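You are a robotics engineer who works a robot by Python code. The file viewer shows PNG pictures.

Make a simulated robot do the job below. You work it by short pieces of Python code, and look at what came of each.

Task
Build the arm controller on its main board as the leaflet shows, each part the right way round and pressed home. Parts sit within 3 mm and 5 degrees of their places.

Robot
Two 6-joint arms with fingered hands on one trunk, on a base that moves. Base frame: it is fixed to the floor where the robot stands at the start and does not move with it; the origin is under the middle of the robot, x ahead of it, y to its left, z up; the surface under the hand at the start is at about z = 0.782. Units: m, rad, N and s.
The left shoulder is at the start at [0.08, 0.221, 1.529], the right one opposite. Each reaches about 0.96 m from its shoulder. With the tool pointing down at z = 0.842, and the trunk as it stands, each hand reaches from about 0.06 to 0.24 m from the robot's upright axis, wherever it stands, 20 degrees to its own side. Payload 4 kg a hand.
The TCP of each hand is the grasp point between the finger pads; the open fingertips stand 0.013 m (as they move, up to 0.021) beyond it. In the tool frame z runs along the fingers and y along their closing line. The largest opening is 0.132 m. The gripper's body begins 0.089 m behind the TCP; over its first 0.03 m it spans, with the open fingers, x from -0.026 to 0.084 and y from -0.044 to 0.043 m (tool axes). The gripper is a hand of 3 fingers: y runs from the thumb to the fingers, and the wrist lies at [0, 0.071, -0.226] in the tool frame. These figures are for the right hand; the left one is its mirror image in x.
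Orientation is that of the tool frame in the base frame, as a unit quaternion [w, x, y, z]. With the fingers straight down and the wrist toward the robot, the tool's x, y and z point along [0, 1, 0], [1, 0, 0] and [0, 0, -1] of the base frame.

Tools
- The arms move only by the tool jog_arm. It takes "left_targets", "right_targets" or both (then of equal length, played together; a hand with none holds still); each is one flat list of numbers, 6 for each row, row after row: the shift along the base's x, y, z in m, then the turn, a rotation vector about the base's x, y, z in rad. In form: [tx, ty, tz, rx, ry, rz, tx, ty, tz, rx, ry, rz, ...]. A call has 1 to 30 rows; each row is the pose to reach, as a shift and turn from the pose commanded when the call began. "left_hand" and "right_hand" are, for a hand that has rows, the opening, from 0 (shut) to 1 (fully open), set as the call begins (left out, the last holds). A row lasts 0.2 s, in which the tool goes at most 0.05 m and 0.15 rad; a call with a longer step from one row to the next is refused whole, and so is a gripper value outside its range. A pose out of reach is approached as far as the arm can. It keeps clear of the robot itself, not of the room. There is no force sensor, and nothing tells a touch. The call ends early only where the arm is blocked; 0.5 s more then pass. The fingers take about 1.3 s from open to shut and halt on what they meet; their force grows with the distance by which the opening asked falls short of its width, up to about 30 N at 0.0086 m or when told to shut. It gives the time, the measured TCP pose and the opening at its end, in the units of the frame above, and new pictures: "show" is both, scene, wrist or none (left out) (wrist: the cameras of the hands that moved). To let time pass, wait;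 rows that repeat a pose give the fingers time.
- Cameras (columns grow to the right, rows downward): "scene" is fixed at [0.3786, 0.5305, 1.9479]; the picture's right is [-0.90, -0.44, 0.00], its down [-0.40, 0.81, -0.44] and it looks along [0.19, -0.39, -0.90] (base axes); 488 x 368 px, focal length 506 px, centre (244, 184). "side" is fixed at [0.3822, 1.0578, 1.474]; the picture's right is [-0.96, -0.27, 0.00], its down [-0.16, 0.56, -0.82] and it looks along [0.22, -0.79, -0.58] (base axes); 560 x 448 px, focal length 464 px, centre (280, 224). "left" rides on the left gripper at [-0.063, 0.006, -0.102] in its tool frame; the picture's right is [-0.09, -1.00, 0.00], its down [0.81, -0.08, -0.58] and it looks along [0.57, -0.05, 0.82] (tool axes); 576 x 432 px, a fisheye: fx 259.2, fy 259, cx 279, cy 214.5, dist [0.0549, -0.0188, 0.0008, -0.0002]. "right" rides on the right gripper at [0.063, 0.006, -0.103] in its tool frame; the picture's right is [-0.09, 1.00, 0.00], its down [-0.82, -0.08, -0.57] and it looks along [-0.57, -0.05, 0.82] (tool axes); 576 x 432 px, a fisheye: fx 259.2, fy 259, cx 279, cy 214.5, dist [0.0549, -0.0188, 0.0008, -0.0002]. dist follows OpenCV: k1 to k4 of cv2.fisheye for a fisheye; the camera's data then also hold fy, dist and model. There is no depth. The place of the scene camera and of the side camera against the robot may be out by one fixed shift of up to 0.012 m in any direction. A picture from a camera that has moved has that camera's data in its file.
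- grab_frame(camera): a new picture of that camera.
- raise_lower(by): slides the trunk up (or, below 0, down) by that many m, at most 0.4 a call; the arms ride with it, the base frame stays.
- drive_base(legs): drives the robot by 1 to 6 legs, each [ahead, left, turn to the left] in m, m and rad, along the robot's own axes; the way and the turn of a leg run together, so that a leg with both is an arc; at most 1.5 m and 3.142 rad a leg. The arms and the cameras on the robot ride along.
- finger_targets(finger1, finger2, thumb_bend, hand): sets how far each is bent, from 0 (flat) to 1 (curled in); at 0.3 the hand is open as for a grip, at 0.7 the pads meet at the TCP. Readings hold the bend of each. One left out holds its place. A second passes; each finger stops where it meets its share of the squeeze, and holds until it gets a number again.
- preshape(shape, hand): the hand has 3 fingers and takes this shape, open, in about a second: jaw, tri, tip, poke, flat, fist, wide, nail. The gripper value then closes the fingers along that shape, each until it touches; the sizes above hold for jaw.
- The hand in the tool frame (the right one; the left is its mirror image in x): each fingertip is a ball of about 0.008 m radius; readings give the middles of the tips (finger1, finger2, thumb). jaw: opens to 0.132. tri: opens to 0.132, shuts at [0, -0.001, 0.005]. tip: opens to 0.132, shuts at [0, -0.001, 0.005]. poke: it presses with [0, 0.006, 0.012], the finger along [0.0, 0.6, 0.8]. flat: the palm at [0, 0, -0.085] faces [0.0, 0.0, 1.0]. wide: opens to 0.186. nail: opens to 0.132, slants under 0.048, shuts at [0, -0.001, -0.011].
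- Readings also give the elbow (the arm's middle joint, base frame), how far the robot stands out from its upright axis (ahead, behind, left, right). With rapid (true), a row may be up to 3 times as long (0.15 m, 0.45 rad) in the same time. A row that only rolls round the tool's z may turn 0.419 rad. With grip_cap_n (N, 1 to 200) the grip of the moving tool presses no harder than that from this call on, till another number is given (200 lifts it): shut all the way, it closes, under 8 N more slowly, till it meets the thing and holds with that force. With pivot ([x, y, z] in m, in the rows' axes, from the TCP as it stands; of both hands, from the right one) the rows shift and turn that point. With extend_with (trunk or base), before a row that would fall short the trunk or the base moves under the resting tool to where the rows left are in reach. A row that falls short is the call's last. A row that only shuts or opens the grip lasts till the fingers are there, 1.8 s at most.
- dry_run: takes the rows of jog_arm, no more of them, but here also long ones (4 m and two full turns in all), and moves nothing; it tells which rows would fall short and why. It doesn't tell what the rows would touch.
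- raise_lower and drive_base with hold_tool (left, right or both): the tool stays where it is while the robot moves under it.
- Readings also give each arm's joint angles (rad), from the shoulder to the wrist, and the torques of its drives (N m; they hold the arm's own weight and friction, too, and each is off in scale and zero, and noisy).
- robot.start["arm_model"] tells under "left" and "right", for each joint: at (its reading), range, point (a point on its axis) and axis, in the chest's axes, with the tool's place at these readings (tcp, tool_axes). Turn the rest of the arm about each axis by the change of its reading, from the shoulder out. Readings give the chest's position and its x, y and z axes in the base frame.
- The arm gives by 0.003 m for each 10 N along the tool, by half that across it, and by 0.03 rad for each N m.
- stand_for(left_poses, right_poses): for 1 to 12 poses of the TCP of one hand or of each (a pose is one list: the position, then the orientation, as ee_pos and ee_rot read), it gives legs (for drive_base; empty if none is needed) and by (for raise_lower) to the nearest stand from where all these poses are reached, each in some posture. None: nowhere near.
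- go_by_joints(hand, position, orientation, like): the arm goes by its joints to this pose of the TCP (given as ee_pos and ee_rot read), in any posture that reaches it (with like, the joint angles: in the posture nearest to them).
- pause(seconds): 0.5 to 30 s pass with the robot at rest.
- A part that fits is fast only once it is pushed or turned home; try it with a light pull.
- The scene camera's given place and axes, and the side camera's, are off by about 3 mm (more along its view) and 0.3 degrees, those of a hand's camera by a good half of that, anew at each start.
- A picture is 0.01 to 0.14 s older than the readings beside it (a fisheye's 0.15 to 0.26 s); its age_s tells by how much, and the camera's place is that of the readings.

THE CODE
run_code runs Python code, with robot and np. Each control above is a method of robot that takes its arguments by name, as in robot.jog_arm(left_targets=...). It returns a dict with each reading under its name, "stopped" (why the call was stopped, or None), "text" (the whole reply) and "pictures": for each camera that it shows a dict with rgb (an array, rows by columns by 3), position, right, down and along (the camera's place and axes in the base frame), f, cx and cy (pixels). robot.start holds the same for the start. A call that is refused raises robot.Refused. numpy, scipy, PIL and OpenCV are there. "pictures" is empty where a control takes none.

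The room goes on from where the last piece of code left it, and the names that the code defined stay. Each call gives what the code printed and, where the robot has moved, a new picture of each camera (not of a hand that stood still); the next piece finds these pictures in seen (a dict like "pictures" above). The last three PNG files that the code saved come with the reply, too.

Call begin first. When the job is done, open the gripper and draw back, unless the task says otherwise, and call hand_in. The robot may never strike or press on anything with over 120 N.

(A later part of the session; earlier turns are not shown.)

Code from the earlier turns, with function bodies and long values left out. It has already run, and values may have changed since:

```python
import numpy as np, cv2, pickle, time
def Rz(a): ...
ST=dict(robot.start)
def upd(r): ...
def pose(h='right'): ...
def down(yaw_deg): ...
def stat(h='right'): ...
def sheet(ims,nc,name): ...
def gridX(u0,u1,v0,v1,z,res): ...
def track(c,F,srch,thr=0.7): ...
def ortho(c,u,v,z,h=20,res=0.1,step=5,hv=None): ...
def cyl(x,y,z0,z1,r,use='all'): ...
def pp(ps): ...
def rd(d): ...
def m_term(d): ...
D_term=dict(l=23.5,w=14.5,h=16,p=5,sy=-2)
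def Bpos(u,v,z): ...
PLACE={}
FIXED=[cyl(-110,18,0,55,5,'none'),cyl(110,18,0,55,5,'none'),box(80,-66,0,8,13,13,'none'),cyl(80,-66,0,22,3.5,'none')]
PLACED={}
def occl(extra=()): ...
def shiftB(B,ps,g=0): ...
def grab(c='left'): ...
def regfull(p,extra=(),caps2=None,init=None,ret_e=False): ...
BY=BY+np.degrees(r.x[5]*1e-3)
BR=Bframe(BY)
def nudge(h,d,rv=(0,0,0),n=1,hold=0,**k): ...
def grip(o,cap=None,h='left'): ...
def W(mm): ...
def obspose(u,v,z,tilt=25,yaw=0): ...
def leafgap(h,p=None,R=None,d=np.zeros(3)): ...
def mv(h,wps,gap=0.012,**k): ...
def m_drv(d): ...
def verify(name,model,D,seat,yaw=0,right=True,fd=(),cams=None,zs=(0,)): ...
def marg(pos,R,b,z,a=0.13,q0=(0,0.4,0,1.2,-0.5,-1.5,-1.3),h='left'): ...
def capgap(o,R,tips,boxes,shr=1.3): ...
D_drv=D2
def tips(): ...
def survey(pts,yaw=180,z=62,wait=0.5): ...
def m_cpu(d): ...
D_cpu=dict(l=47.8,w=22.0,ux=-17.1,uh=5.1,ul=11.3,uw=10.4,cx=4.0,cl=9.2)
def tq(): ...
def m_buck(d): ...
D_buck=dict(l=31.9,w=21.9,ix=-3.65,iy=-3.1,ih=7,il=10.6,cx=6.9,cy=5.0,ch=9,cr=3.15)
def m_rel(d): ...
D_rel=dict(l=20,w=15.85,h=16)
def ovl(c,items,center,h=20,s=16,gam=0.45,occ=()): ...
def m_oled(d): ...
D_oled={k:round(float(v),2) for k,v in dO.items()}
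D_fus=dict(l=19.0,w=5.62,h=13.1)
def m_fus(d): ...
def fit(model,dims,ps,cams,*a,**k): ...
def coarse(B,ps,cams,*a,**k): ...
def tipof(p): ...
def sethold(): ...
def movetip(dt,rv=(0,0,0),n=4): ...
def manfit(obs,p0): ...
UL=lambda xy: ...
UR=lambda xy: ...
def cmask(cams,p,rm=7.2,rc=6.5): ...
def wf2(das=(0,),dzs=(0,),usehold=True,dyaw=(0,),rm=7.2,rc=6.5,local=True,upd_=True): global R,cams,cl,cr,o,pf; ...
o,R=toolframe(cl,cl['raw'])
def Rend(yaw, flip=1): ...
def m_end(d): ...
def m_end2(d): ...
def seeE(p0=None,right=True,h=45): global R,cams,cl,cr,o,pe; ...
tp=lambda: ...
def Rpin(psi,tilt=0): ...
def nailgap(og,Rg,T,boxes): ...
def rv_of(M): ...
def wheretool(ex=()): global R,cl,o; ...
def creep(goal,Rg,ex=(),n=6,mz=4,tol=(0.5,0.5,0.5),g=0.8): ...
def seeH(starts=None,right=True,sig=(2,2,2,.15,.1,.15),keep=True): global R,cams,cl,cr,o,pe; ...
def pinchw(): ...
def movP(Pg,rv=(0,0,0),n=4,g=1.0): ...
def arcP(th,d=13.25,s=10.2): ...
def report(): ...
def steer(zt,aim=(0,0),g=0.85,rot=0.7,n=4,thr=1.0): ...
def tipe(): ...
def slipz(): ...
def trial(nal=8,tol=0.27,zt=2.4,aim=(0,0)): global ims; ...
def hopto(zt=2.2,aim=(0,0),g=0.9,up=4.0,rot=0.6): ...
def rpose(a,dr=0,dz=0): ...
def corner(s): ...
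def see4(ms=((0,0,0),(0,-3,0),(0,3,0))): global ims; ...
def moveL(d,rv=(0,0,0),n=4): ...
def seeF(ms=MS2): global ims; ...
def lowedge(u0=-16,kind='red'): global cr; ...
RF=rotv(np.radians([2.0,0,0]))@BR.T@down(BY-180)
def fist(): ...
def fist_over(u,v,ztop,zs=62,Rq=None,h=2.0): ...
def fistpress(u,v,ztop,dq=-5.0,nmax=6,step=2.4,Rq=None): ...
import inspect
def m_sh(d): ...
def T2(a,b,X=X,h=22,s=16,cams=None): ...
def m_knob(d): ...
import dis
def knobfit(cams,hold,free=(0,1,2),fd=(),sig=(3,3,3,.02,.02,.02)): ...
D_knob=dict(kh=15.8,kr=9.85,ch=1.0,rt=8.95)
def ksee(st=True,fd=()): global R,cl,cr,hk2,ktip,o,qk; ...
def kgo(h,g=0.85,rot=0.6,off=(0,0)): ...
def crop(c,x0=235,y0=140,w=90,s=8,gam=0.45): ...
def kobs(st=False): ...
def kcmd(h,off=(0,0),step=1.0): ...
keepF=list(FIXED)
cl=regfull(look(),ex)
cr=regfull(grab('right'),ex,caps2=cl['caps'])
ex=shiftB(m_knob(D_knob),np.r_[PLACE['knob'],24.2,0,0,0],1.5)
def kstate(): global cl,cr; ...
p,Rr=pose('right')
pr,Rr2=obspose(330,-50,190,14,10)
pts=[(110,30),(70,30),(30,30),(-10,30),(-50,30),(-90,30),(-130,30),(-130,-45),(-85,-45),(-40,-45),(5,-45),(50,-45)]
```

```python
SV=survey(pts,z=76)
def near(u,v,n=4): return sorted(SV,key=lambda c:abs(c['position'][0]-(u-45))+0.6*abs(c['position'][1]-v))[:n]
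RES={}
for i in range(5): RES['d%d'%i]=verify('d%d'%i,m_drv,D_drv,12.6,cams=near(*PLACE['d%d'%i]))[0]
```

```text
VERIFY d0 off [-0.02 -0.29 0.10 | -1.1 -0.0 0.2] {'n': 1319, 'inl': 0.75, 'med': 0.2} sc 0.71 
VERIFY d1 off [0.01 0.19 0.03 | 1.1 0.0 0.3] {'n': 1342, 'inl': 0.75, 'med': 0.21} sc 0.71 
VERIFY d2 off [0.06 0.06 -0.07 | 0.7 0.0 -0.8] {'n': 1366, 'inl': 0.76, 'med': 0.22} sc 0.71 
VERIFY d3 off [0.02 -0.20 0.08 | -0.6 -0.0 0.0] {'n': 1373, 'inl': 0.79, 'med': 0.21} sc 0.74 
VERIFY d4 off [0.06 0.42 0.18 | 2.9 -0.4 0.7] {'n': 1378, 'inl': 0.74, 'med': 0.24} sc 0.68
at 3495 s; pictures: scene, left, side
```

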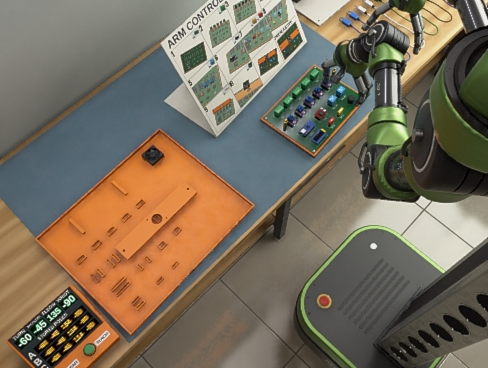

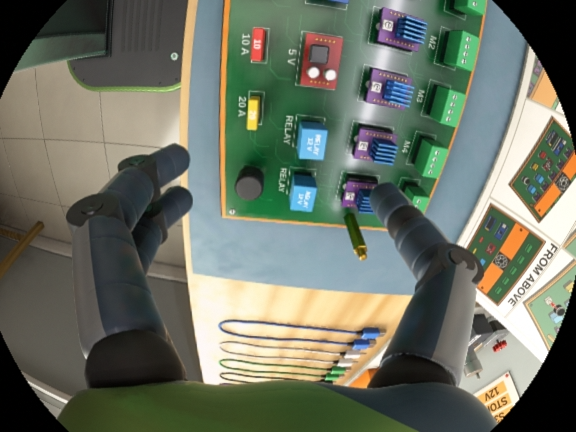

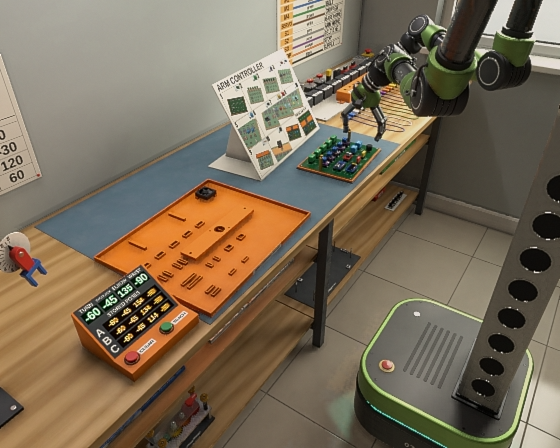

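```python
for i in range(5): RES['t%d'%i]=verify('t%d'%i,m_term,D_term,24.1,cams=near(*PLACE['t%d'%i]))[0]
for n,m,D_,s in[('cpu',m_cpu,D_cpu,12.6),('buck',m_buck,D_buck,12.6),('oled',m_oled,D_oled,12.6),('r0',m_rel,D_rel,24),('r1',m_rel,D_rel,24),('f0',m_fus,D_fus,21.3),('f1',m_fus,D_fus,21.3)]:
    RES[n]=verify(n,m,D_,s,cams=near(*PLACE[n]))[0]
sheet([ortho(SV[1],0,0,14,h=125,hv=95,res=0.2,step=1000)],1,'a.png')
```

```text
VERIFY t0 off [-0.19 -0.02 0.38 | -0.3 -0.3 0.4] {'n': 834, 'inl': 0.82, 'med': 0.2} sc 0.73 
VERIFY t1 off [0.12 0.04 -0.16 | -0.2 0.4 0.5] {'n': 834, 'inl': 0.81, 'med': 0.24} sc 0.72 
VERIFY t2 off [0.29 0.15 -0.77 | 0.0 0.4 0.6] {'n': 834, 'inl': 0.82, 'med': 0.25} sc 0.72 
VERIFY t3 off [0.27 0.17 -0.51 | -0.4 0.3 1.0] {'n': 831, 'inl': 0.8, 'med': 0.24} sc 0.71 
VERIFY t4 off [0.13 0.06 0.06 | -0.2 -0.5 0.4] {'n': 785, 'inl': 0.86, 'med': 0.21} sc 0.75 
VERIFY cpu off [-0.03 0.05 0.10 | -0.3 -0.6 -0.3] {'n': 1285, 'inl': 0.75, 'med': 0.24} sc 0.69 
VERIFY buck off [0.05 -0.01 0.26 | -0.1 -1.1 0.1] {'n': 1128, 'inl': 0.74, 'med': 0.25} sc 0.70 
VERIFY oled off [0.23 0.06 -0.11 | -0.6 -0.4 0.2] {'n': 1329, 'inl': 0.82, 'med': 0.2} sc 0.74 
VERIFY r0 off [0.45 0.53 0.57 | -1.5 1.0 1.6] {'n': 639, 'inl': 0.8, 'med': 0.21} sc 0.73 
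VERIFY r1 off [0.34 0.04 0.51 | 0.1 0.8 -1.9] {'n': 594, 'inl': 0.85, 'med': 0.17} sc 0.75 
VERIFY f0 off [0.30 -0.16 0.19 | 1.1 1.1 -0.9] {'n': 400, 'inl': 0.67, 'med': 0.26} sc 0.62 
VERIFY f1 off [0.17 -0.02 0.32 | -3.7 -0.1 0.7] {'n': 421, 'inl': 0.7, 'med': 0.16} sc 0.67
at 3495 s; pictures: a.png
```

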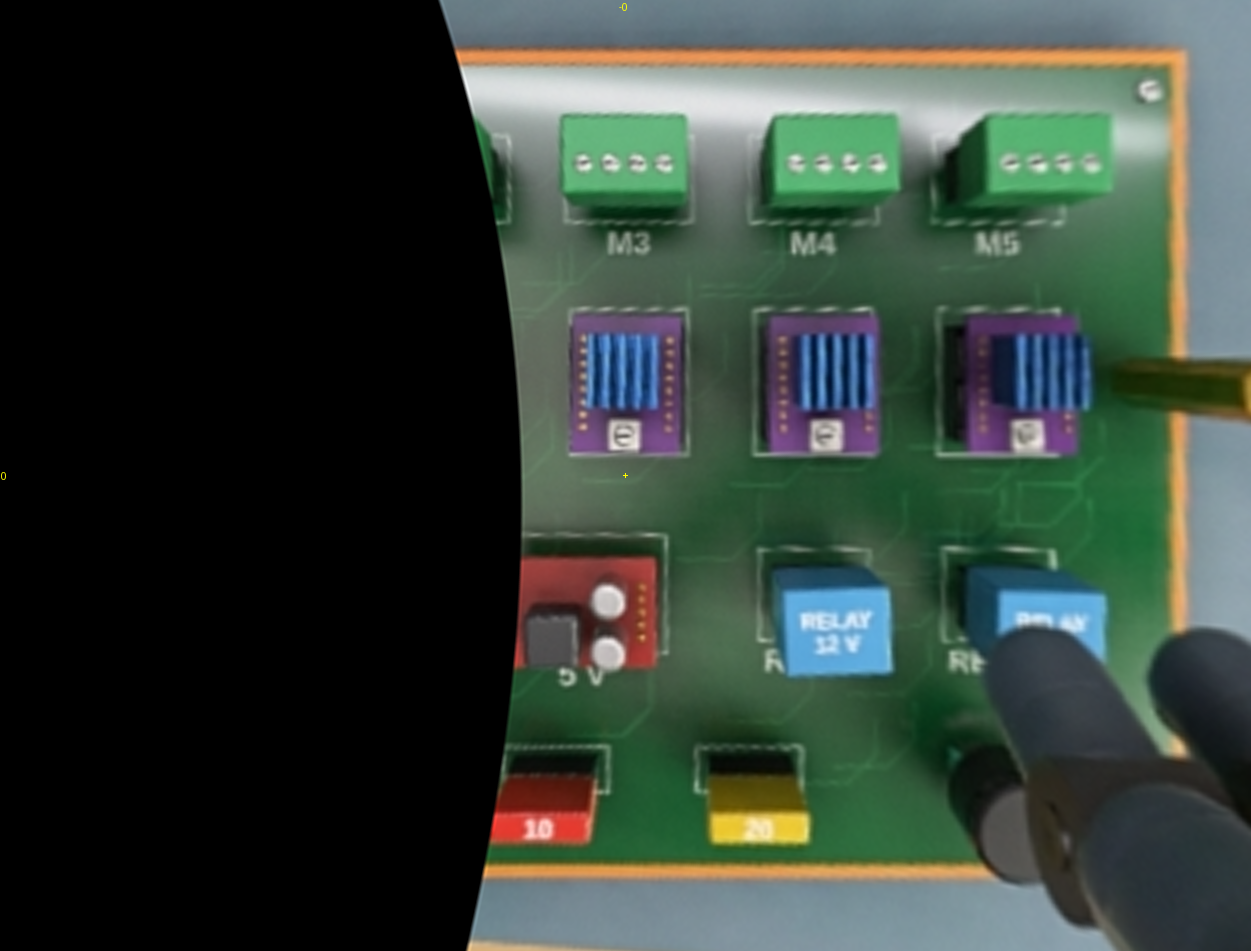

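```python
fist(); TF=np.array(ST['left_fingertips']); print((TF*1000).round(1).tolist())
def fgap(name,u,v,ztop,yaw=0):
    Rq=Rz(np.radians(yaw))@RF; og=np.array([u,v,ztop+12.2])-(Rq@np.array([-0.6,1.3,0]))*[1,1,0]
    keep=PLACED.pop(name); B=occl(); PLACED[name]=keep
    return capgap(og,Rq,TF,B).tolist(),np.array(nailgap(og,Rq,TF,B)).tolist(),capgap(og,Rq,TF,keep).tolist(),round(float(leafgap('left',Bpos(*og),BR@Rq)),3),round(marg(Bpos(*og),BR@Rq,0.018,1.48)[0],2)
for i in range(5): print('d%d'%i,fgap('d%d'%i,PLACE['d%d'%i][0],19.5,26.1))
for y in(-15,-25): print('d4',y,fgap('d4',78.5,19.5,26.1,y))
for y in(15,25): print('d0',y,fgap('d0',-78.5,19.5,26.1,y))
for i in range(5): print('t%d'%i,fgap('t%d'%i,PLACE['t%d'%i][0],60,24.1))
print('cpu',fgap('cpu',-66,-28.1,13.6)); print('oled',fgap('oled',-72,-67.2,16.6)); print('buck',fgap('buck',-12,-30,20.6))
```

```text
[[-11.7, 0.5, 2.9], [12.0, 0.9, 2.8], [0.1, 2.0, 0.3]]
d0 ([4.7, 14.7, 16.5], [9.9, 17.4, 21.7], [2.2, 3.0, 3.6], 0.113, 0.76)
d1 ([16.0, 14.7, 26.7], [18.6, 17.3, 26.2], [2.2, 3.0, 3.6], 0.114, 0.84)
d2 ([16.0, 14.8, 26.7], [18.6, 17.5, 26.2], [2.2, 3.0, 3.6], 0.115, 0.92)
d3 ([16.0, 14.8, 26.7], [18.5, 17.5, 26.2], [2.3, 3.1, 3.8], 0.116, 0.92)
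d4 ([16.1, 3.2, 15.1], [18.6, 8.4, 20.3], [2.3, 3.1, 3.8], 0.117, 0.7)
d4 -15 ([15.3, 5.0, 16.0], [17.2, 10.2, 21.0], [2.8, 2.3, 3.8], 0.118, 0.79)
d4 -25 ([15.9, 6.0, 14.4], [17.5, 11.0, 20.6], [2.4, 2.0, 3.8], 0.12, 0.54)
d0 15 ([6.4, 13.8, 17.4], [11.5, 16.1, 22.3], [1.5, 3.5, 3.6], 0.114, 0.87)
d0 25 ([7.0, 14.5, 15.8], [12.2, 16.4, 21.8], [1.4, 3.0, 3.6], 0.116, 0.76)
t0 ([12.8, 10.3, 22.0], [21.6, 12.9, 24.2], [1.1, 1.2, 3.6], 0.077, 0.72)
t1 ([11.5, 10.3, 22.0], [14.4, 12.9, 24.2], [1.1, 1.2, 3.6], 0.078, 0.81)
t2 ([11.5, 10.3, 22.0], [14.4, 12.9, 24.2], [1.1, 1.2, 3.6], 0.079, 0.91)
t3 ([11.5, 10.3, 22.0], [14.4, 12.9, 24.2], [1.1, 1.2, 3.6], 0.08, 0.73)
t4 ([11.5, 11.7, 23.3], [14.4, 21.6, 24.2], [1.1, 1.2, 3.6], 0.08, 0.37)
cpu ([15.3, 14.8, 21.2], [11.1, 11.1, 13.7], [-0.6, 2.2, 3.6], 0.149, 0.87)
oled ([22.1, 22.5, 23.6], [14.1, 14.1, 16.7], [1.0, 1.1, 3.6], 0.184, 0.92)
buck ([17.6, 18.3, 26.3], [18.1, 18.1, 20.7], [2.0, 0.5, 3.7], 0.155, 0.95)
at 3499 s; pictures: scene, left, side
```

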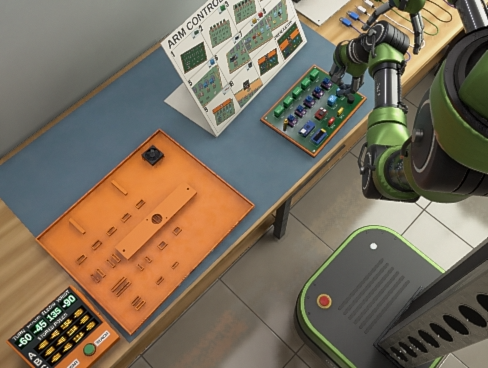

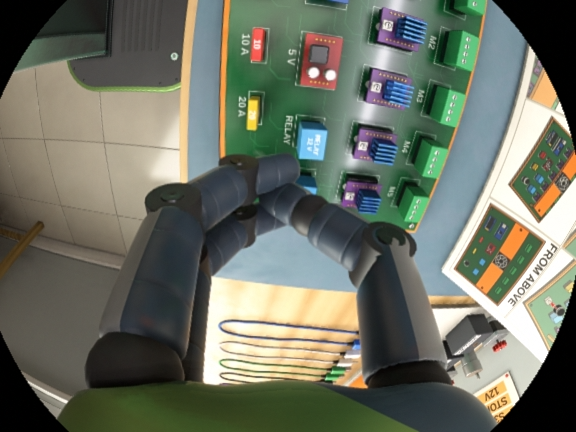

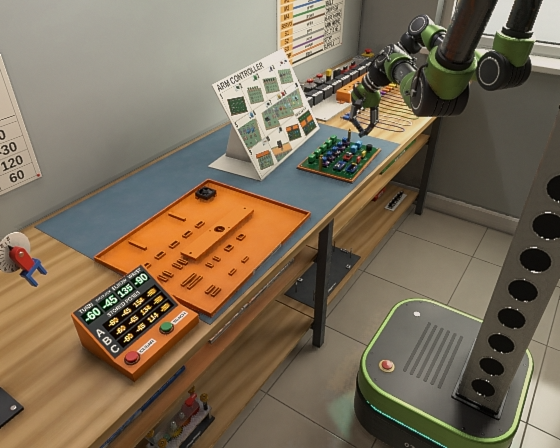

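```python
fistpress(78.5,20.5,26.1,dq=-4.5,Rq=Rz(np.radians(-20))@RF)
fistpress(40,19.5,26.1,dq=-4.5)
fistpress(0,19.5,26.1,dq=-4.5)
```

```text
Traceback (most recent call last):
  File "code391", line 3, in fistpress
    og=fist_over(u,v,ztop,Rq=Rq); t0=tq(); tot=0
  File "code390", line 9, in fist_over
    creep(og,Rq,n=6,mz=7,tol=(0.7,0.5,1.0)); return og
    ~~~~~^^^^^^^^^^^^^^^^^^^^^^^^^^^^^^^^^^
  File "code343", line 9, in creep
    wheretool(ex); e=goal-o; rv=rv_of(Rg@R.T)
    ~~~~~~~~~^^^^
  File "code343", line 6, in wheretool
    cl=regfull(look(),ex); o,R=toolframe(cl,cl['raw']); return o,R
TypeError: unsupported operand type(s) for /: 'dict' and 'int'
at 3502 s; pictures: scene, left, side
```

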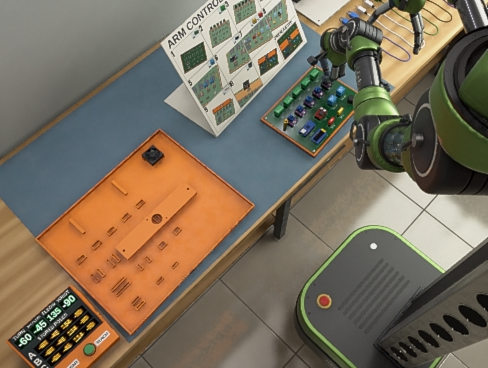

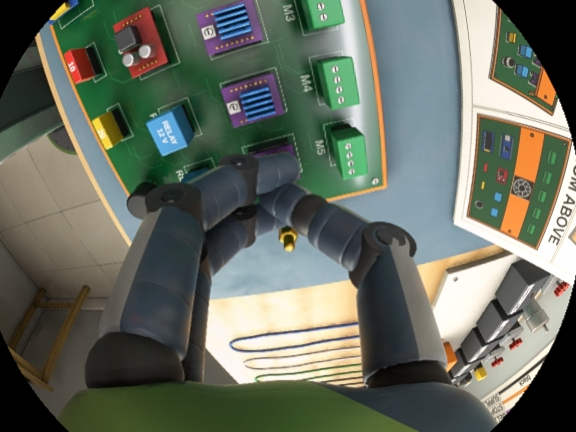

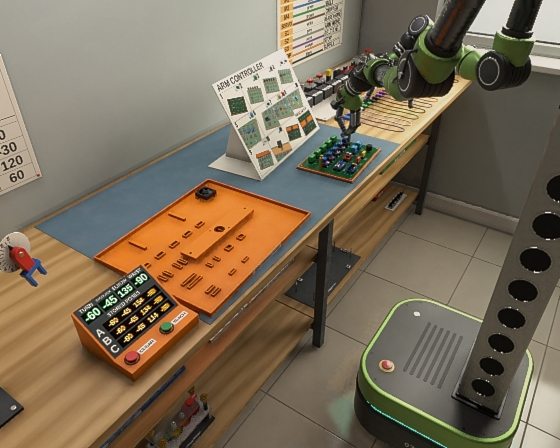

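```python
VR=RES
import types
def users(name):
    out=[]
    def walk(co): 
        return name in co.co_names or any(walk(c) for c in co.co_consts if isinstance(c,types.CodeType))
    for k,v in list(globals().items()):
        if isinstance(v,types.FunctionType) and walk(v.__code__): out.append(k)
    return out
print(users('RES'))
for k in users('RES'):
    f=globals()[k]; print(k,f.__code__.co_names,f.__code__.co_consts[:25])
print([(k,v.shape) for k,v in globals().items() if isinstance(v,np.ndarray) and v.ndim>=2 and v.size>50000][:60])
for n in['near','crop','pts','SV','TF','T','To','KS','KC','kz','T2','X','ex','a','t','w']: print(n,users(n))
```

```text
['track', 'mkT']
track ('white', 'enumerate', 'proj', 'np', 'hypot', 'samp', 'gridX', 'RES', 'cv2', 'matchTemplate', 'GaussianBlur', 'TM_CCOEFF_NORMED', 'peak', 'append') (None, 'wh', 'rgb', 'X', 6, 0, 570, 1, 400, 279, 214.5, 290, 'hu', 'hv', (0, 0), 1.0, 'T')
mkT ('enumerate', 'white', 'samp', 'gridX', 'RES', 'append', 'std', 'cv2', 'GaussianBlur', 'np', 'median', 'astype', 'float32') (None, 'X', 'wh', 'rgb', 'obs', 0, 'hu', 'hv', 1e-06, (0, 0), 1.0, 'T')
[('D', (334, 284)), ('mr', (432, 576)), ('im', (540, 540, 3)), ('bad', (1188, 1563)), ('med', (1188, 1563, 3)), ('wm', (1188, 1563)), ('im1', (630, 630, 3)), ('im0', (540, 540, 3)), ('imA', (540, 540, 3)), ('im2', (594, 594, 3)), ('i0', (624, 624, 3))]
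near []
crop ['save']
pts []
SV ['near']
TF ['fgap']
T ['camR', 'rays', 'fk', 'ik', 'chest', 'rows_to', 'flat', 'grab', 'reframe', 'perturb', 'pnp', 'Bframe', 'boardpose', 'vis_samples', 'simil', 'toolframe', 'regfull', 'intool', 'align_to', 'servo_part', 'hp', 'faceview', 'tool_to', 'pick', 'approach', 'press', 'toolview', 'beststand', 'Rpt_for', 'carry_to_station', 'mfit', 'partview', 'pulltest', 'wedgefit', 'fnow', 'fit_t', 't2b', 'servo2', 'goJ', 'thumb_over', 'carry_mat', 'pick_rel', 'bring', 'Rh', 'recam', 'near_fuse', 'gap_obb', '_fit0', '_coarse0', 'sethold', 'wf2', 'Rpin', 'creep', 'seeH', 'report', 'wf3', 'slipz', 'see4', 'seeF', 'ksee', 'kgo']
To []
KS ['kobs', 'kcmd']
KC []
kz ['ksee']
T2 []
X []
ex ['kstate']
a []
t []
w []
at 3502 s; pictures: none, as the robot has not moved
```

```python
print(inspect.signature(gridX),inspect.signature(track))
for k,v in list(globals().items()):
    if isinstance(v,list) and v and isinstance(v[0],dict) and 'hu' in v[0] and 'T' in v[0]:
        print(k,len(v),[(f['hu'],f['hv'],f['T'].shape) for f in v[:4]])
print(gridX(np.zeros(3),6,4,0.25).shape)
dis.dis(gridX)
```

```text
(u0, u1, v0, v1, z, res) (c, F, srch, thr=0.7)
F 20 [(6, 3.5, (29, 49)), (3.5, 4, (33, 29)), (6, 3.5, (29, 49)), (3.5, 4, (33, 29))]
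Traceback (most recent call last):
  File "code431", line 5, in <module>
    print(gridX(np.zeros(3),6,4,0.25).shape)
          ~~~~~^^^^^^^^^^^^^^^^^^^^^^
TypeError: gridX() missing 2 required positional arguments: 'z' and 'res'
at 3502 s; pictures: none, as the robot has not moved
```

```python
RES=0.25
wheretool(); print(o.round(1))
fistpress(78.5,20.5,26.1,dq=-4.5,Rq=Rz(np.radians(-20))@RF)
fistpress(40,19.5,26.1,dq=-4.5)
fistpress(0,19.5,26.1,dq=-4.5)
```

```text
[80.2 20.5 46.9]
  at [79.3 19.6 48.8] err [ 0.2  1.9 -8.5] [ 0.2  0.1 -0.1] [[0.5, 2.9], [0.9, 2.8], [2.0, 0.3]]
  at [80.  21.6 42.4] err [-0.5 -0.1 -2.1] [ 0.2  0.1 -0.1] [[0.5, 2.9], [0.9, 2.8], [2.0, 0.3]]
  at [79.4 21.2 41.4] err [ 0.1  0.3 -1.1] [ 0.2  0.1 -0.1] [[0.5, 2.9], [0.9, 2.8], [2.0, 0.3]]
  at [79.8 21.6 39.6] err [-0.3 -0.1  0.7] [ 0.2  0.2 -0.1] [[0.5, 2.9], [0.9, 2.8], [2.0, 0.3]]
    push 2.4 [80.  21.5 38.8] [-1.9 -1.3]
    push 4.8 [80.2 21.4 38.2] [-2.6 -2.9]
    push 7.2 [80.5 21.4 37.9] [-5.6 -4.3]
    push 9.6 [81.1 22.4 37. ] [-7.1 -5.6]
  at [40.9 18.7 48.6] err [-0.3  2.1 -8.3] [-0.1 -0.  -0.3] [[-1.2, 2.2], [0.8, 2.0], [2.4, -1.1]]
  at [41.4 19.2 41.6] err [-0.8  1.6 -1.3] [-0.1 -0.1 -0.2] [[-1.2, 2.2], [0.8, 2.0], [2.4, -1.1]]
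  at [40.8 20.3 40.8] err [-0.2  0.5 -0.5] [-0.1 -0.  -0.2] [[-1.2, 2.2], [0.8, 2.0], [2.4, -1.1]]
  at [40.4 20.  40.1] err [0.2 0.8 0.2] [-0.1  0.  -0.2] [[-1.2, 2.2], [0.8, 2.0], [2.4, -1.1]]
  at [40.1 20.7 40.2] err [0.5 0.1 0.1] [-0.2  0.  -0.2] [[-1.2, 2.2], [0.8, 2.0], [2.4, -1.1]]
    push 2.4 [40.5 21.2 38.8] [-0.2 -0.1]
    push 4.8 [40.6 21.2 37.6] [-1.6 -0.9]
    push 7.2 [40.6 21.8 37.2] [-1.7 -2.1]
    push 9.6 [40.7 22.5 36.8] [-4.  -3.6]
    push 12.0 [40.7 23.  36.4] [-5.6 -5. ]
  at [ 0.4 20.  49.8] err [ 0.2  0.8 -9.5] [-0.1 -0.1 -0.2] [[-1.2, 2.2], [-1.1, 1.6], [4.0, -1.4]]
  at [ 0.8 20.6 42.6] err [-0.2  0.2 -2.3] [-0.1 -0.1 -0.3] [[-1.2, 2.2], [-1.1, 1.6], [4.0, -1.4]]
  at [ 0.5 21.5 40.3] err [ 0.1 -0.7 -0. ] [-0.1 -0.1 -0.3] [[-1.2, 2.2], [-1.1, 1.6], [4.0, -1.4]]
  at [ 0.6 21.5 40.3] err [ 0.  -0.7 -0. ] [-0.1 -0.1 -0.3] [[-1.2, 2.2], [-1.1, 1.6], [4.0, -1.4]]
  at [ 1.4 21.  40.5] err [-0.8 -0.2 -0.2] [-0.1 -0.1 -0.3] [[-1.2, 2.2], [-1.1, 1.6], [4.0, -1.4]]
  at [ 1.  20.7 40. ] err [-0.4  0.1  0.3] [-0.1 -0.1 -0.3] [[-1.2, 2.2], [-1.1, 1.6], [4.0, -1.4]]
    push 2.4 [ 0.2 20.  38.1] [-0.3 -0.3]
    push 4.8 [ 0.2 20.  38. ] [-1.  -1.2]
    push 7.2 [ 0.3 19.9 37.4] [-2.  -2.8]
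    push 9.6 [ 0.4 20.2 37.1] [-3.2 -4. ]
    push 12.0 [ 0.5 20.5 36.8] [-5.1 -5.2]
at 3572 s; pictures: scene, left, side
```

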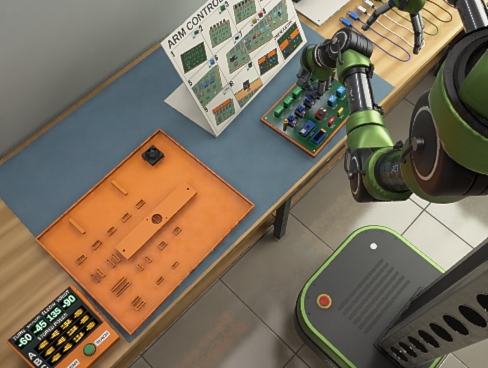

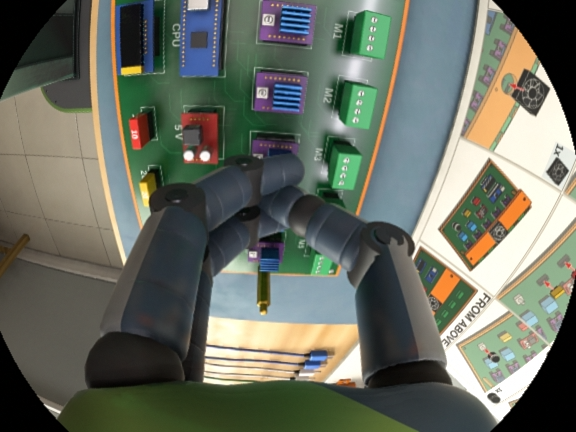

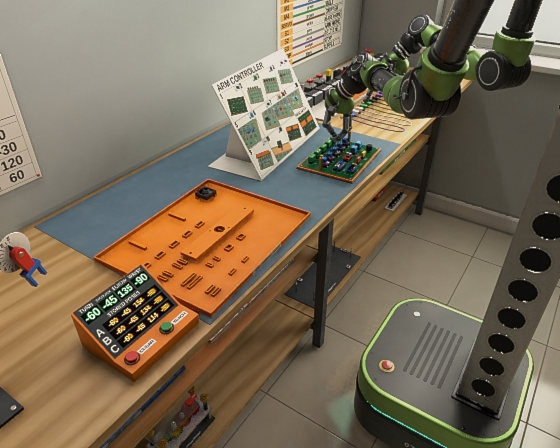

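```python
def refist():
    grip(W(20),200); fist()
refist(); fistpress(-40,19.5,26.1,dq=-4.2)
refist(); fistpress(-78.8,19.5,26.1,dq=-4.2,Rq=Rz(np.radians(15))@RF)
mv('left',[(Bpos(-78,20,76),BR@RF)],step=0.015); grip(W(90),200)
SV2=survey([(-130,30),(-90,30),(-50,30),(-10,30),(30,30),(70,30),(110,30)],z=76)
def nearS(S,u,v,n=4): return sorted(S,key=lambda c:abs(c['position'][0]-(u-45))+0.6*abs(c['position'][1]-v))[:n]
for i in range(5): VR['d%d'%i]=verify('d%d'%i,m_drv,D_drv,12.6,cams=nearS(SV2,*PLACE['d%d'%i]))[0]
```

```text
at [-37.3  20.8  47.5] err [-2.1 -0.  -7.2] [-0.  -0.  -0.2] [[1.3, 3.3], [1.1, 2.6], [1.4, 0.7]]
  at [-40.1  20.9  41.7] err [ 0.7 -0.1 -1.4] [ 0.1 -0.1 -0.2] [[1.3, 3.3], [1.1, 2.6], [1.4, 0.7]]
  at [-39.3  20.3  40.1] err [-0.1  0.5  0.2] [ 0.  -0.1 -0.2] [[1.3, 3.3], [1.1, 2.6], [1.4, 0.7]]
    push 2.4 [-39.4  21.4  38.6] [-2.3 -1.5]
    push 4.8 [-39.4  21.2  38.6] [-3.4 -2.8]
    push 7.2 [-39.3  21.6  38.3] [-4.6 -4.4]
  at [-75.6  19.3  48.2] err [-3.   1.6 -7.9] [0.  0.  0.1] [[0.7, 4.2], [-1.0, 2.9], [-0.2, 0.0]]
  at [-77.5  21.6  41.4] err [-1.1 -0.7 -1.1] [-0.   0.   0.1] [[0.7, 4.2], [-1.0, 2.9], [-0.2, 0.0]]
  at [-78.8  20.7  41.1] err [ 0.2  0.3 -0.8] [-0.   0.   0.1] [[0.7, 4.2], [-1.0, 2.9], [-0.2, 0.0]]
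    push 2.4 [-78.6  20.9  39.3] [ 0.1 -0.1]
    push 4.8 [-78.8  20.4  38.4] [-1.8 -1.9]
    push 7.2 [-78.8  20.6  37.8] [-2.8 -3.3]
    push 9.6 [-78.8  20.8  37.7] [-4.2 -4.6]
VERIFY d0 off [-0.00 -0.09 -0.05 | 0.1 0.2 0.4] {'n': 1235, 'inl': 0.76, 'med': 0.2} sc 0.71 
VERIFY d1 off [0.02 -0.00 0.07 | 0.8 -0.0 0.2] {'n': 1322, 'inl': 0.76, 'med': 0.22} sc 0.70 
VERIFY d2 off [-0.00 -0.14 0.04 | -0.1 0.3 -0.9] {'n': 1267, 'inl': 0.75, 'med': 0.21} sc 0.69 
VERIFY d3 off [0.03 -0.07 0.04 | 0.4 0.1 0.3] {'n': 1333, 'inl': 0.74, 'med': 0.23} sc 0.69 
VERIFY d4 off [-0.00 0.25 0.08 | 1.5 0.1 0.4] {'n': 1409, 'inl': 0.7, 'med': 0.23} sc 0.67
at 3627 s; pictures: scene, left, side
```

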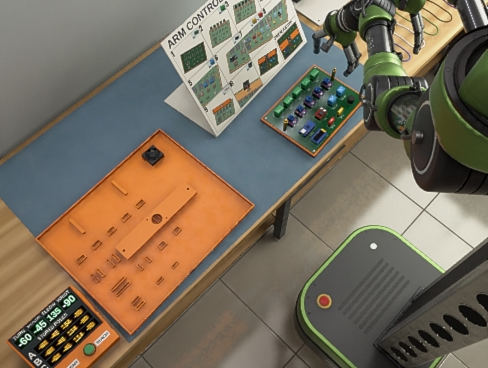

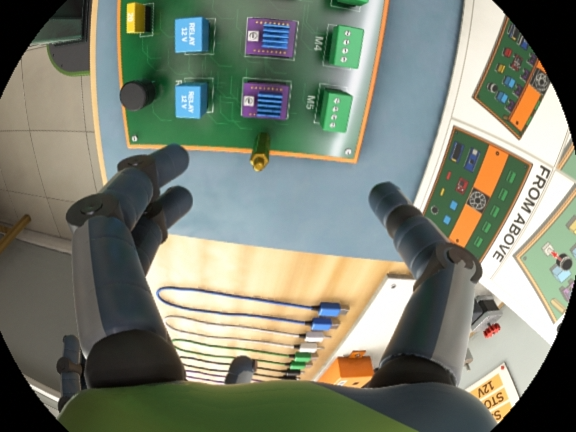

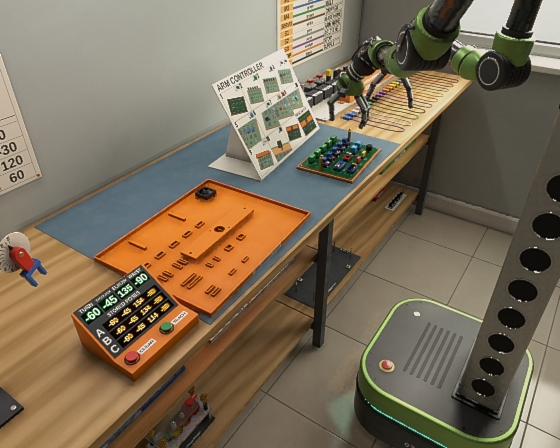

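```python
mv('left',[(Bpos(78,45,76),BR@RF)],step=0.015)
for i in(4,3,2):
    refist(); print('t',i); fistpress(PLACE['t%d'%i][0],59.8,24.1,dq=-4.0,Rq=Rz(np.radians(8 if i==4 else 0))@RF)
```

```text
t 4
  at [82.4 60.2 46.1] err [-2.   0.9 -7.8] [ 0.2 -0.3 -0.3] [[0.0, 3.0], [0.6, 1.4], [1.4, -1.4]]
  at [80.6 60.6 40.6] err [-0.2  0.6 -2.3] [ 0.2 -0.1 -0.3] [[0.0, 3.0], [0.6, 1.4], [1.4, -1.4]]
  at [80.3 61.5 38.9] err [ 0.1 -0.3 -0.6] [ 0.3 -0.1 -0.3] [[0.0, 3.0], [0.6, 1.4], [1.4, -1.4]]
    push 2.4 [80.3 61.5 36.9] [ 0.3 -0.4]
    push 4.8 [80.8 62.1 36.2] [-1.6 -1.4]
    push 7.2 [81.8 63.1 35.5] [-3.7 -2.7]
    push 9.6 [81.8 63.1 35.3] [-5.4 -3.7]
    push 12.0 [82.1 62.6 35. ] [-7.8 -5.1]
t 3
  at [41.9 60.1 45.7] err [-1.3  1.  -7.4] [ 0.2 -0.2 -0.3] [[-0.5, 3.1], [-0.4, 2.0], [1.1, 0.4]]
  at [41.8 60.2 40.4] err [-1.2  0.9 -2.1] [ 0.2 -0.1 -0.3] [[-0.5, 3.1], [-0.4, 2.0], [1.1, 0.4]]
  at [40.8 60.9 38.3] err [-0.2  0.2 -0. ] [ 0.2 -0.1 -0.3] [[-0.5, 3.1], [-0.4, 2.0], [1.1, 0.4]]
    push 2.4 [40.3 61.8 37.1] [ 0.2 -0. ]
    push 4.8 [40.3 61.7 36.4] [-3. -2.]
    push 7.2 [40.4 61.6 35.9] [-4.1 -3.4]
    push 9.6 [40.5 61.8 35.8] [-5.8 -4.5]
t 2
  at [ 0.5 59.6 46.3] err [ 0.1  1.5 -8. ] [ 0.2 -0.1 -0.3] [[1.0, 2.9], [0.1, 3.4], [1.1, -0.1]]
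  at [ 0.5 60.6 39.9] err [ 0.1  0.5 -1.6] [ 0.2 -0.1 -0.3] [[1.0, 2.9], [0.1, 3.4], [1.1, -0.1]]
  at [-0.3 61.3 38.5] err [ 0.9 -0.2 -0.2] [ 0.2 -0.1 -0.3] [[1.0, 2.9], [0.1, 3.4], [1.1, -0.1]]
  at [ 1.8 61.  38.6] err [-1.2  0.1 -0.3] [ 0.2 -0.2 -0.3] [[1.0, 2.9], [0.1, 3.4], [1.1, -0.1]]
  at [ 1.  61.5 37.7] err [-0.4 -0.4  0.6] [ 0.2 -0.2 -0.3] [[1.0, 2.9], [0.1, 3.4], [1.1, -0.1]]
    push 2.4 [ 0.  61.8 36.8] [-1.1 -0.9]
    push 4.8 [ 0.2 61.9 36.5] [-1.4 -1.6]
    push 7.2 [ 0.5 62.2 36. ] [-3.7 -2.9]
    push 9.6 [ 0.7 62.3 35.7] [-6.  -4.7]
at 3687 s; pictures: scene, left, side
```

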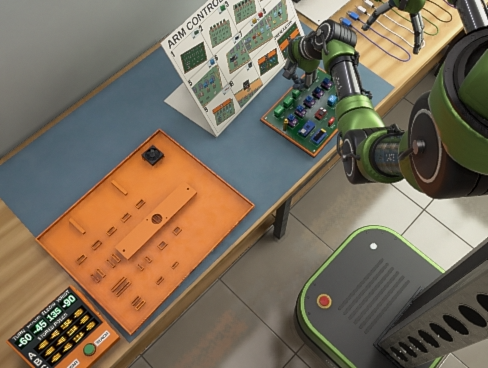

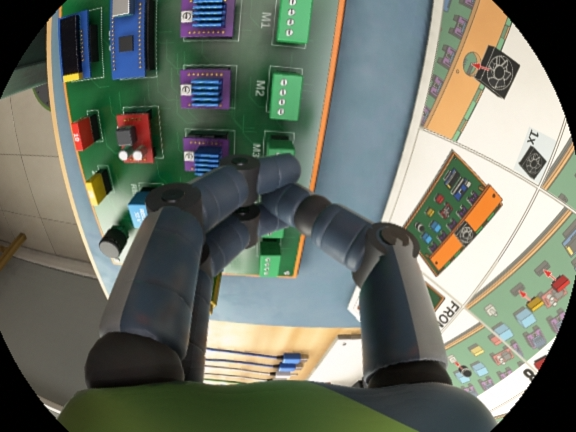

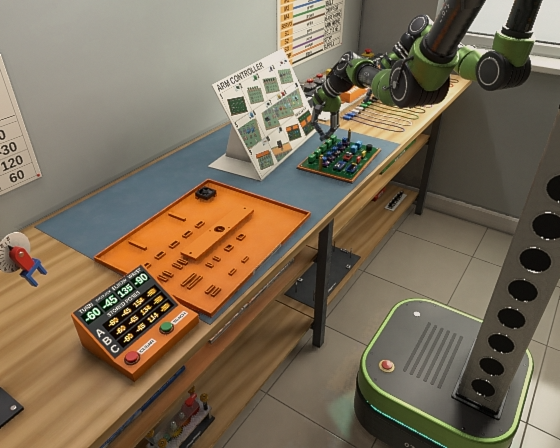

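```python
for i in(1,0):
    refist(); print('t',i); fistpress(PLACE['t%d'%i][0],59.5,24.1,dq=-4.0)
mv('left',[(Bpos(-76,60,76),BR@RF),(Bpos(-63,-27,76),BR@RF)],step=0.02)
refist(); print('cpu'); fistpress(-63.5,-28.1,15.0,dq=-4.0)
```

```text
t 1
  at [-37.   61.5  46.1] err [-2.4 -0.7 -7.8] [ 0.3 -0.3  0.2] [[-0.5, 2.1], [-1.5, 3.2], [0.9, -0.4]]
  at [-38.8  60.1  39.7] err [-0.6  0.7 -1.4] [ 0.3 -0.3  0.2] [[-0.5, 2.1], [-1.5, 3.2], [0.9, -0.4]]
  at [-40.1  60.5  39.1] err [ 0.7  0.3 -0.8] [ 0.2 -0.2  0.2] [[-0.5, 2.1], [-1.5, 3.2], [0.9, -0.4]]
  at [-39.1  60.2  37.4] err [-0.3  0.6  0.9] [ 0.3 -0.2  0.2] [[-0.5, 2.1], [-1.5, 3.2], [0.9, -0.4]]
  at [-38.9  60.6  37.9] err [-0.5  0.2  0.4] [ 0.3 -0.2  0.2] [[-0.5, 2.1], [-1.5, 3.2], [0.9, -0.4]]
    push 2.4 [-39.6  60.8  37.1] [-0.4 -1. ]
    push 4.8 [-39.4  60.9  36.6] [-1.8 -1.9]
    push 7.2 [-39.4  61.7  36.2] [-3.2 -3.6]
    push 9.6 [-39.4  61.8  36. ] [-5.4 -4.9]
t 0
  at [-79.3  58.1  46.2] err [-0.1  2.7 -7.9] [-0.1  0.1 -0.3] [[1.1, 3.0], [-0.5, 2.7], [0.8, -0.7]]
  at [-79.3  60.5  39.7] err [-0.1  0.3 -1.4] [-0.   0.1 -0.3] [[1.1, 3.0], [-0.5, 2.7], [0.8, -0.7]]
  at [-79.   60.9  38.2] err [-0.4 -0.1  0.1] [-0.   0.1 -0.3] [[1.1, 3.0], [-0.5, 2.7], [0.8, -0.7]]
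    push 2.4 [-78.3  60.4  37.2] [-2.1 -1.2]
    push 4.8 [-78.3  60.8  36.8] [-2.9 -2.7]
    push 7.2 [-78.3  60.8  36.3] [-4.3 -4.2]
cpu
  at [-61.7 -27.6  35.8] err [-1.2  0.8 -6.6] [ 0.  -0.6 -0.3] [[-1.4, 2.7], [-0.2, 2.9], [0.4, -0.2]]
  at [-63.8 -26.3  31.1] err [ 0.9 -0.5 -1.9] [ 0.1 -0.6 -0.3] [[-1.4, 2.7], [-0.2, 2.9], [0.4, -0.2]]
  at [-63.1 -26.9  30.4] err [ 0.2  0.1 -1.2] [ 0.  -0.5 -0.3] [[-1.4, 2.7], [-0.2, 2.9], [0.4, -0.2]]
  at [-63.  -26.8  29.8] err [ 0.1 -0.  -0.6] [-0.  -0.6 -0.3] [[-1.4, 2.7], [-0.2, 2.9], [0.4, -0.2]]
    push 2.4 [-63.5 -26.9  26.6] [ 0.2 -0. ]
    push 4.8 [-63.2 -26.4  26. ] [-0.9 -1. ]
    push 7.2 [-63.1 -26.1  25.8] [-3.2 -2.8]
    push 9.6 [-63.  -25.9  25.5] [-4.5 -4.5]
at 3744 s; pictures: scene, left, side
```

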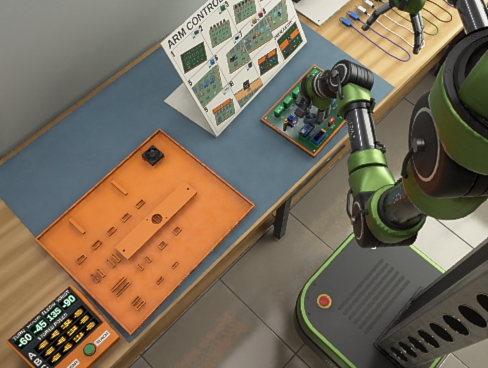

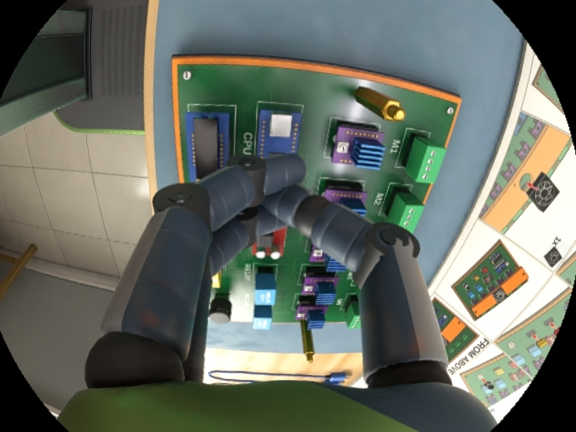

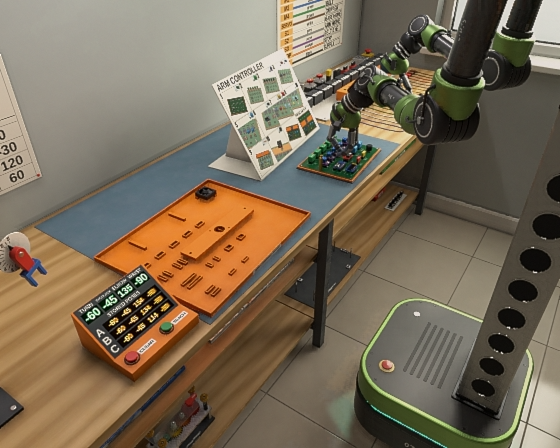

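```python
mv('left',[(Bpos(-63,-27,62),BR@RF)],step=0.02)
refist(); print('oled'); fistpress(-72.3,-67.5,17.5,dq=-3.6)
mv('left',[(Bpos(-72,-66,62),BR@RF)],step=0.02)
refist(); print('buck'); fistpress(-16.5,-30.5,22.0,dq=-3.8)
mv('left',[(Bpos(-16,-30,76),BR@RF)],step=0.015); grip(W(90),200)
```

```text
oled
  at [-70.5 -67.7  38.7] err [-1.2  1.5 -7. ] [ 0.2  0.2 -0.3] [[1.2, 3.4], [0.0, 2.2], [1.6, 0.3]]
  at [-72.1 -65.8  33.7] err [ 0.4 -0.4 -2. ] [ 0.2  0.3 -0.3] [[1.2, 3.4], [0.0, 2.2], [1.6, 0.3]]
  at [-72.2 -65.6  32.1] err [ 0.5 -0.6 -0.4] [ 0.2  0.3 -0.3] [[1.2, 3.4], [0.0, 2.2], [1.6, 0.3]]
  at [-71.6 -66.2  31.5] err [-0.1  0.   0.2] [ 0.2  0.3 -0.3] [[1.2, 3.4], [0.0, 2.2], [1.6, 0.3]]
    push 2.4 [-71.  -65.6  30.2] [-0.3 -1. ]
    push 4.8 [-71.  -65.8  30. ] [-1.7 -2.5]
    push 7.2 [-71.  -66.7  29. ] [-1.9 -3.4]
    push 9.6 [-71.  -66.7  28.9] [-3.4 -4.7]
buck
  at [-15.5 -30.8  44.8] err [-0.4  1.6 -8.6] [-0.1 -0.1 -0.3] [[0.2, 3.7], [0.2, 1.6], [1.6, -2.3]]
  at [-15.8 -29.2  37.9] err [-0.1 -0.  -1.7] [-0.1 -0.1 -0.3] [[0.2, 3.7], [0.2, 1.6], [1.6, -2.3]]
  at [-16.  -29.2  36.2] err [ 0.1  0.  -0. ] [-0.1 -0.1 -0.3] [[0.2, 3.7], [0.2, 1.6], [1.6, -2.3]]
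    push 2.4 [-16.1 -29.2  34.7] [0.2 0. ]
    push 4.8 [-15.9 -29.5  34.1] [-1.5 -1.4]
    push 7.2 [-15.8 -29.9  33.3] [-2.1 -3. ]
    push 9.6 [-15.5 -29.6  32.8] [-3.9 -4.3]
at 3796 s; pictures: scene, left, side
```

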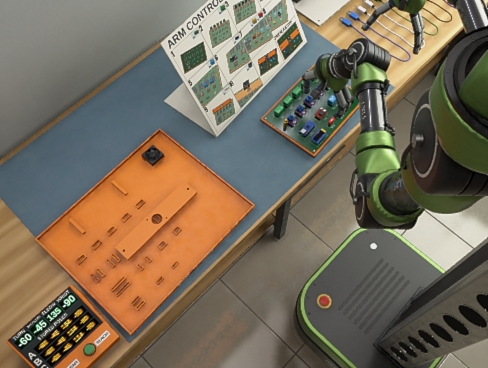

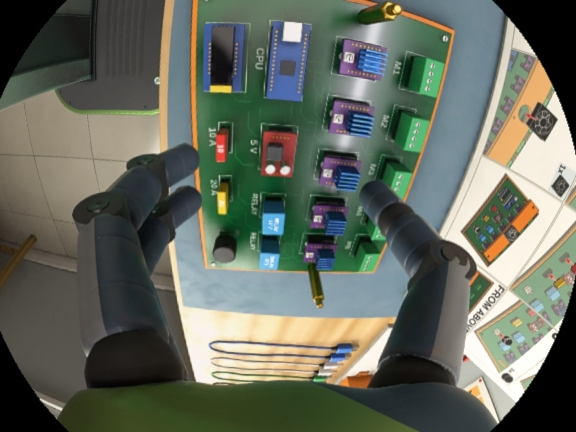

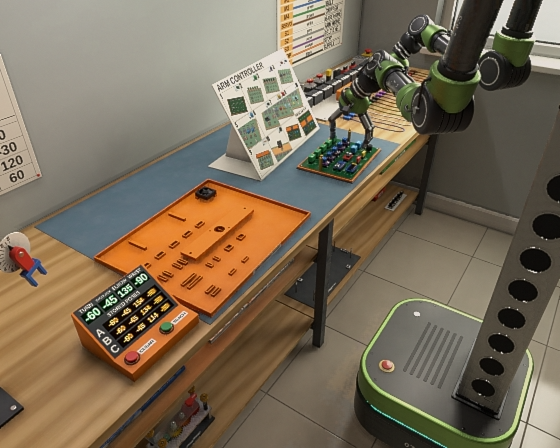

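```python
SV3=survey([(-130,-55),(-85,-55),(-40,-55),(5,-55),(50,-55),(95,-55),(100,45),(60,45),(20,45),(-20,45),(-60,45),(-100,45),(-140,45)],z=76)
for i in range(5): VR['t%d'%i]=verify('t%d'%i,m_term,D_term,24.1,cams=nearS(SV3,*PLACE['t%d'%i]))[0]
for n,m,D_,s in[('cpu',m_cpu,D_cpu,12.6),('buck',m_buck,D_buck,12.6),('oled',m_oled,D_oled,12.6),('r0',m_rel,D_rel,24),('r1',m_rel,D_rel,24),('f0',m_fus,D_fus,21.3),('f1',m_fus,D_fus,21.3)]:
    VR[n]=verify(n,m,D_,s,cams=nearS(SV3,*PLACE[n]))[0]
ims=[]
for n in('f0','f1'):
    cs=nearS(SV3,*PLACE[n])[:3]
    ims+=[ovl(c,[(m_fus(D_fus),np.r_[PLACE[n],21.3,0,0,0])],np.r_[PLACE[n],13.],h=24,s=12,gam=0.6) for c in cs]
sheet(ims,3,'a.png')
```

```text
VERIFY t0 off [0.32 0.54 -0.85 | -2.1 0.3 0.5] {'n': 780, 'inl': 0.73, 'med': 0.25} sc 0.66 
VERIFY t1 off [0.37 0.84 -0.54 | -2.9 0.2 0.0] {'n': 808, 'inl': 0.72, 'med': 0.26} sc 0.67 
VERIFY t2 off [0.39 0.51 -0.43 | -2.0 0.0 -0.3] {'n': 804, 'inl': 0.75, 'med': 0.27} sc 0.67 
VERIFY t3 off [0.38 0.27 -0.50 | -1.1 -0.1 0.2] {'n': 788, 'inl': 0.7, 'med': 0.27} sc 0.66 
VERIFY t4 off [0.31 0.61 -0.13 | -1.5 -0.0 0.1] {'n': 876, 'inl': 0.79, 'med': 0.24} sc 0.69 
VERIFY cpu off [-0.11 0.09 0.20 | 0.3 -0.4 -0.3] {'n': 1439, 'inl': 0.76, 'med': 0.27} sc 0.68 
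VERIFY buck off [0.06 -0.00 0.24 | -0.6 -1.0 0.0] {'n': 984, 'inl': 0.75, 'med': 0.28} sc 0.70 
VERIFY oled off [0.21 0.21 -0.04 | 1.0 -0.2 0.2] {'n': 1183, 'inl': 0.72, 'med': 0.24} sc 0.67 
VERIFY r0 off [0.38 0.39 0.64 | -1.0 0.5 1.2] {'n': 658, 'inl': 0.79, 'med': 0.2} sc 0.76 
VERIFY r1 off [0.31 -0.05 0.48 | 0.2 0.6 -1.6] {'n': 548, 'inl': 0.9, 'med': 0.2} sc 0.78 
VERIFY f0 off [0.28 -0.11 0.21 | 0.2 0.1 0.4] {'n': 358, 'inl': 0.58, 'med': 0.27} sc 0.57 
VERIFY f1 off [0.07 0.06 0.36 | 0.1 0.3 -0.2] {'n': 405, 'inl': 0.81, 'med': 0.15} sc 0.76
at 3819 s; pictures: scene, left, side, a.png
```

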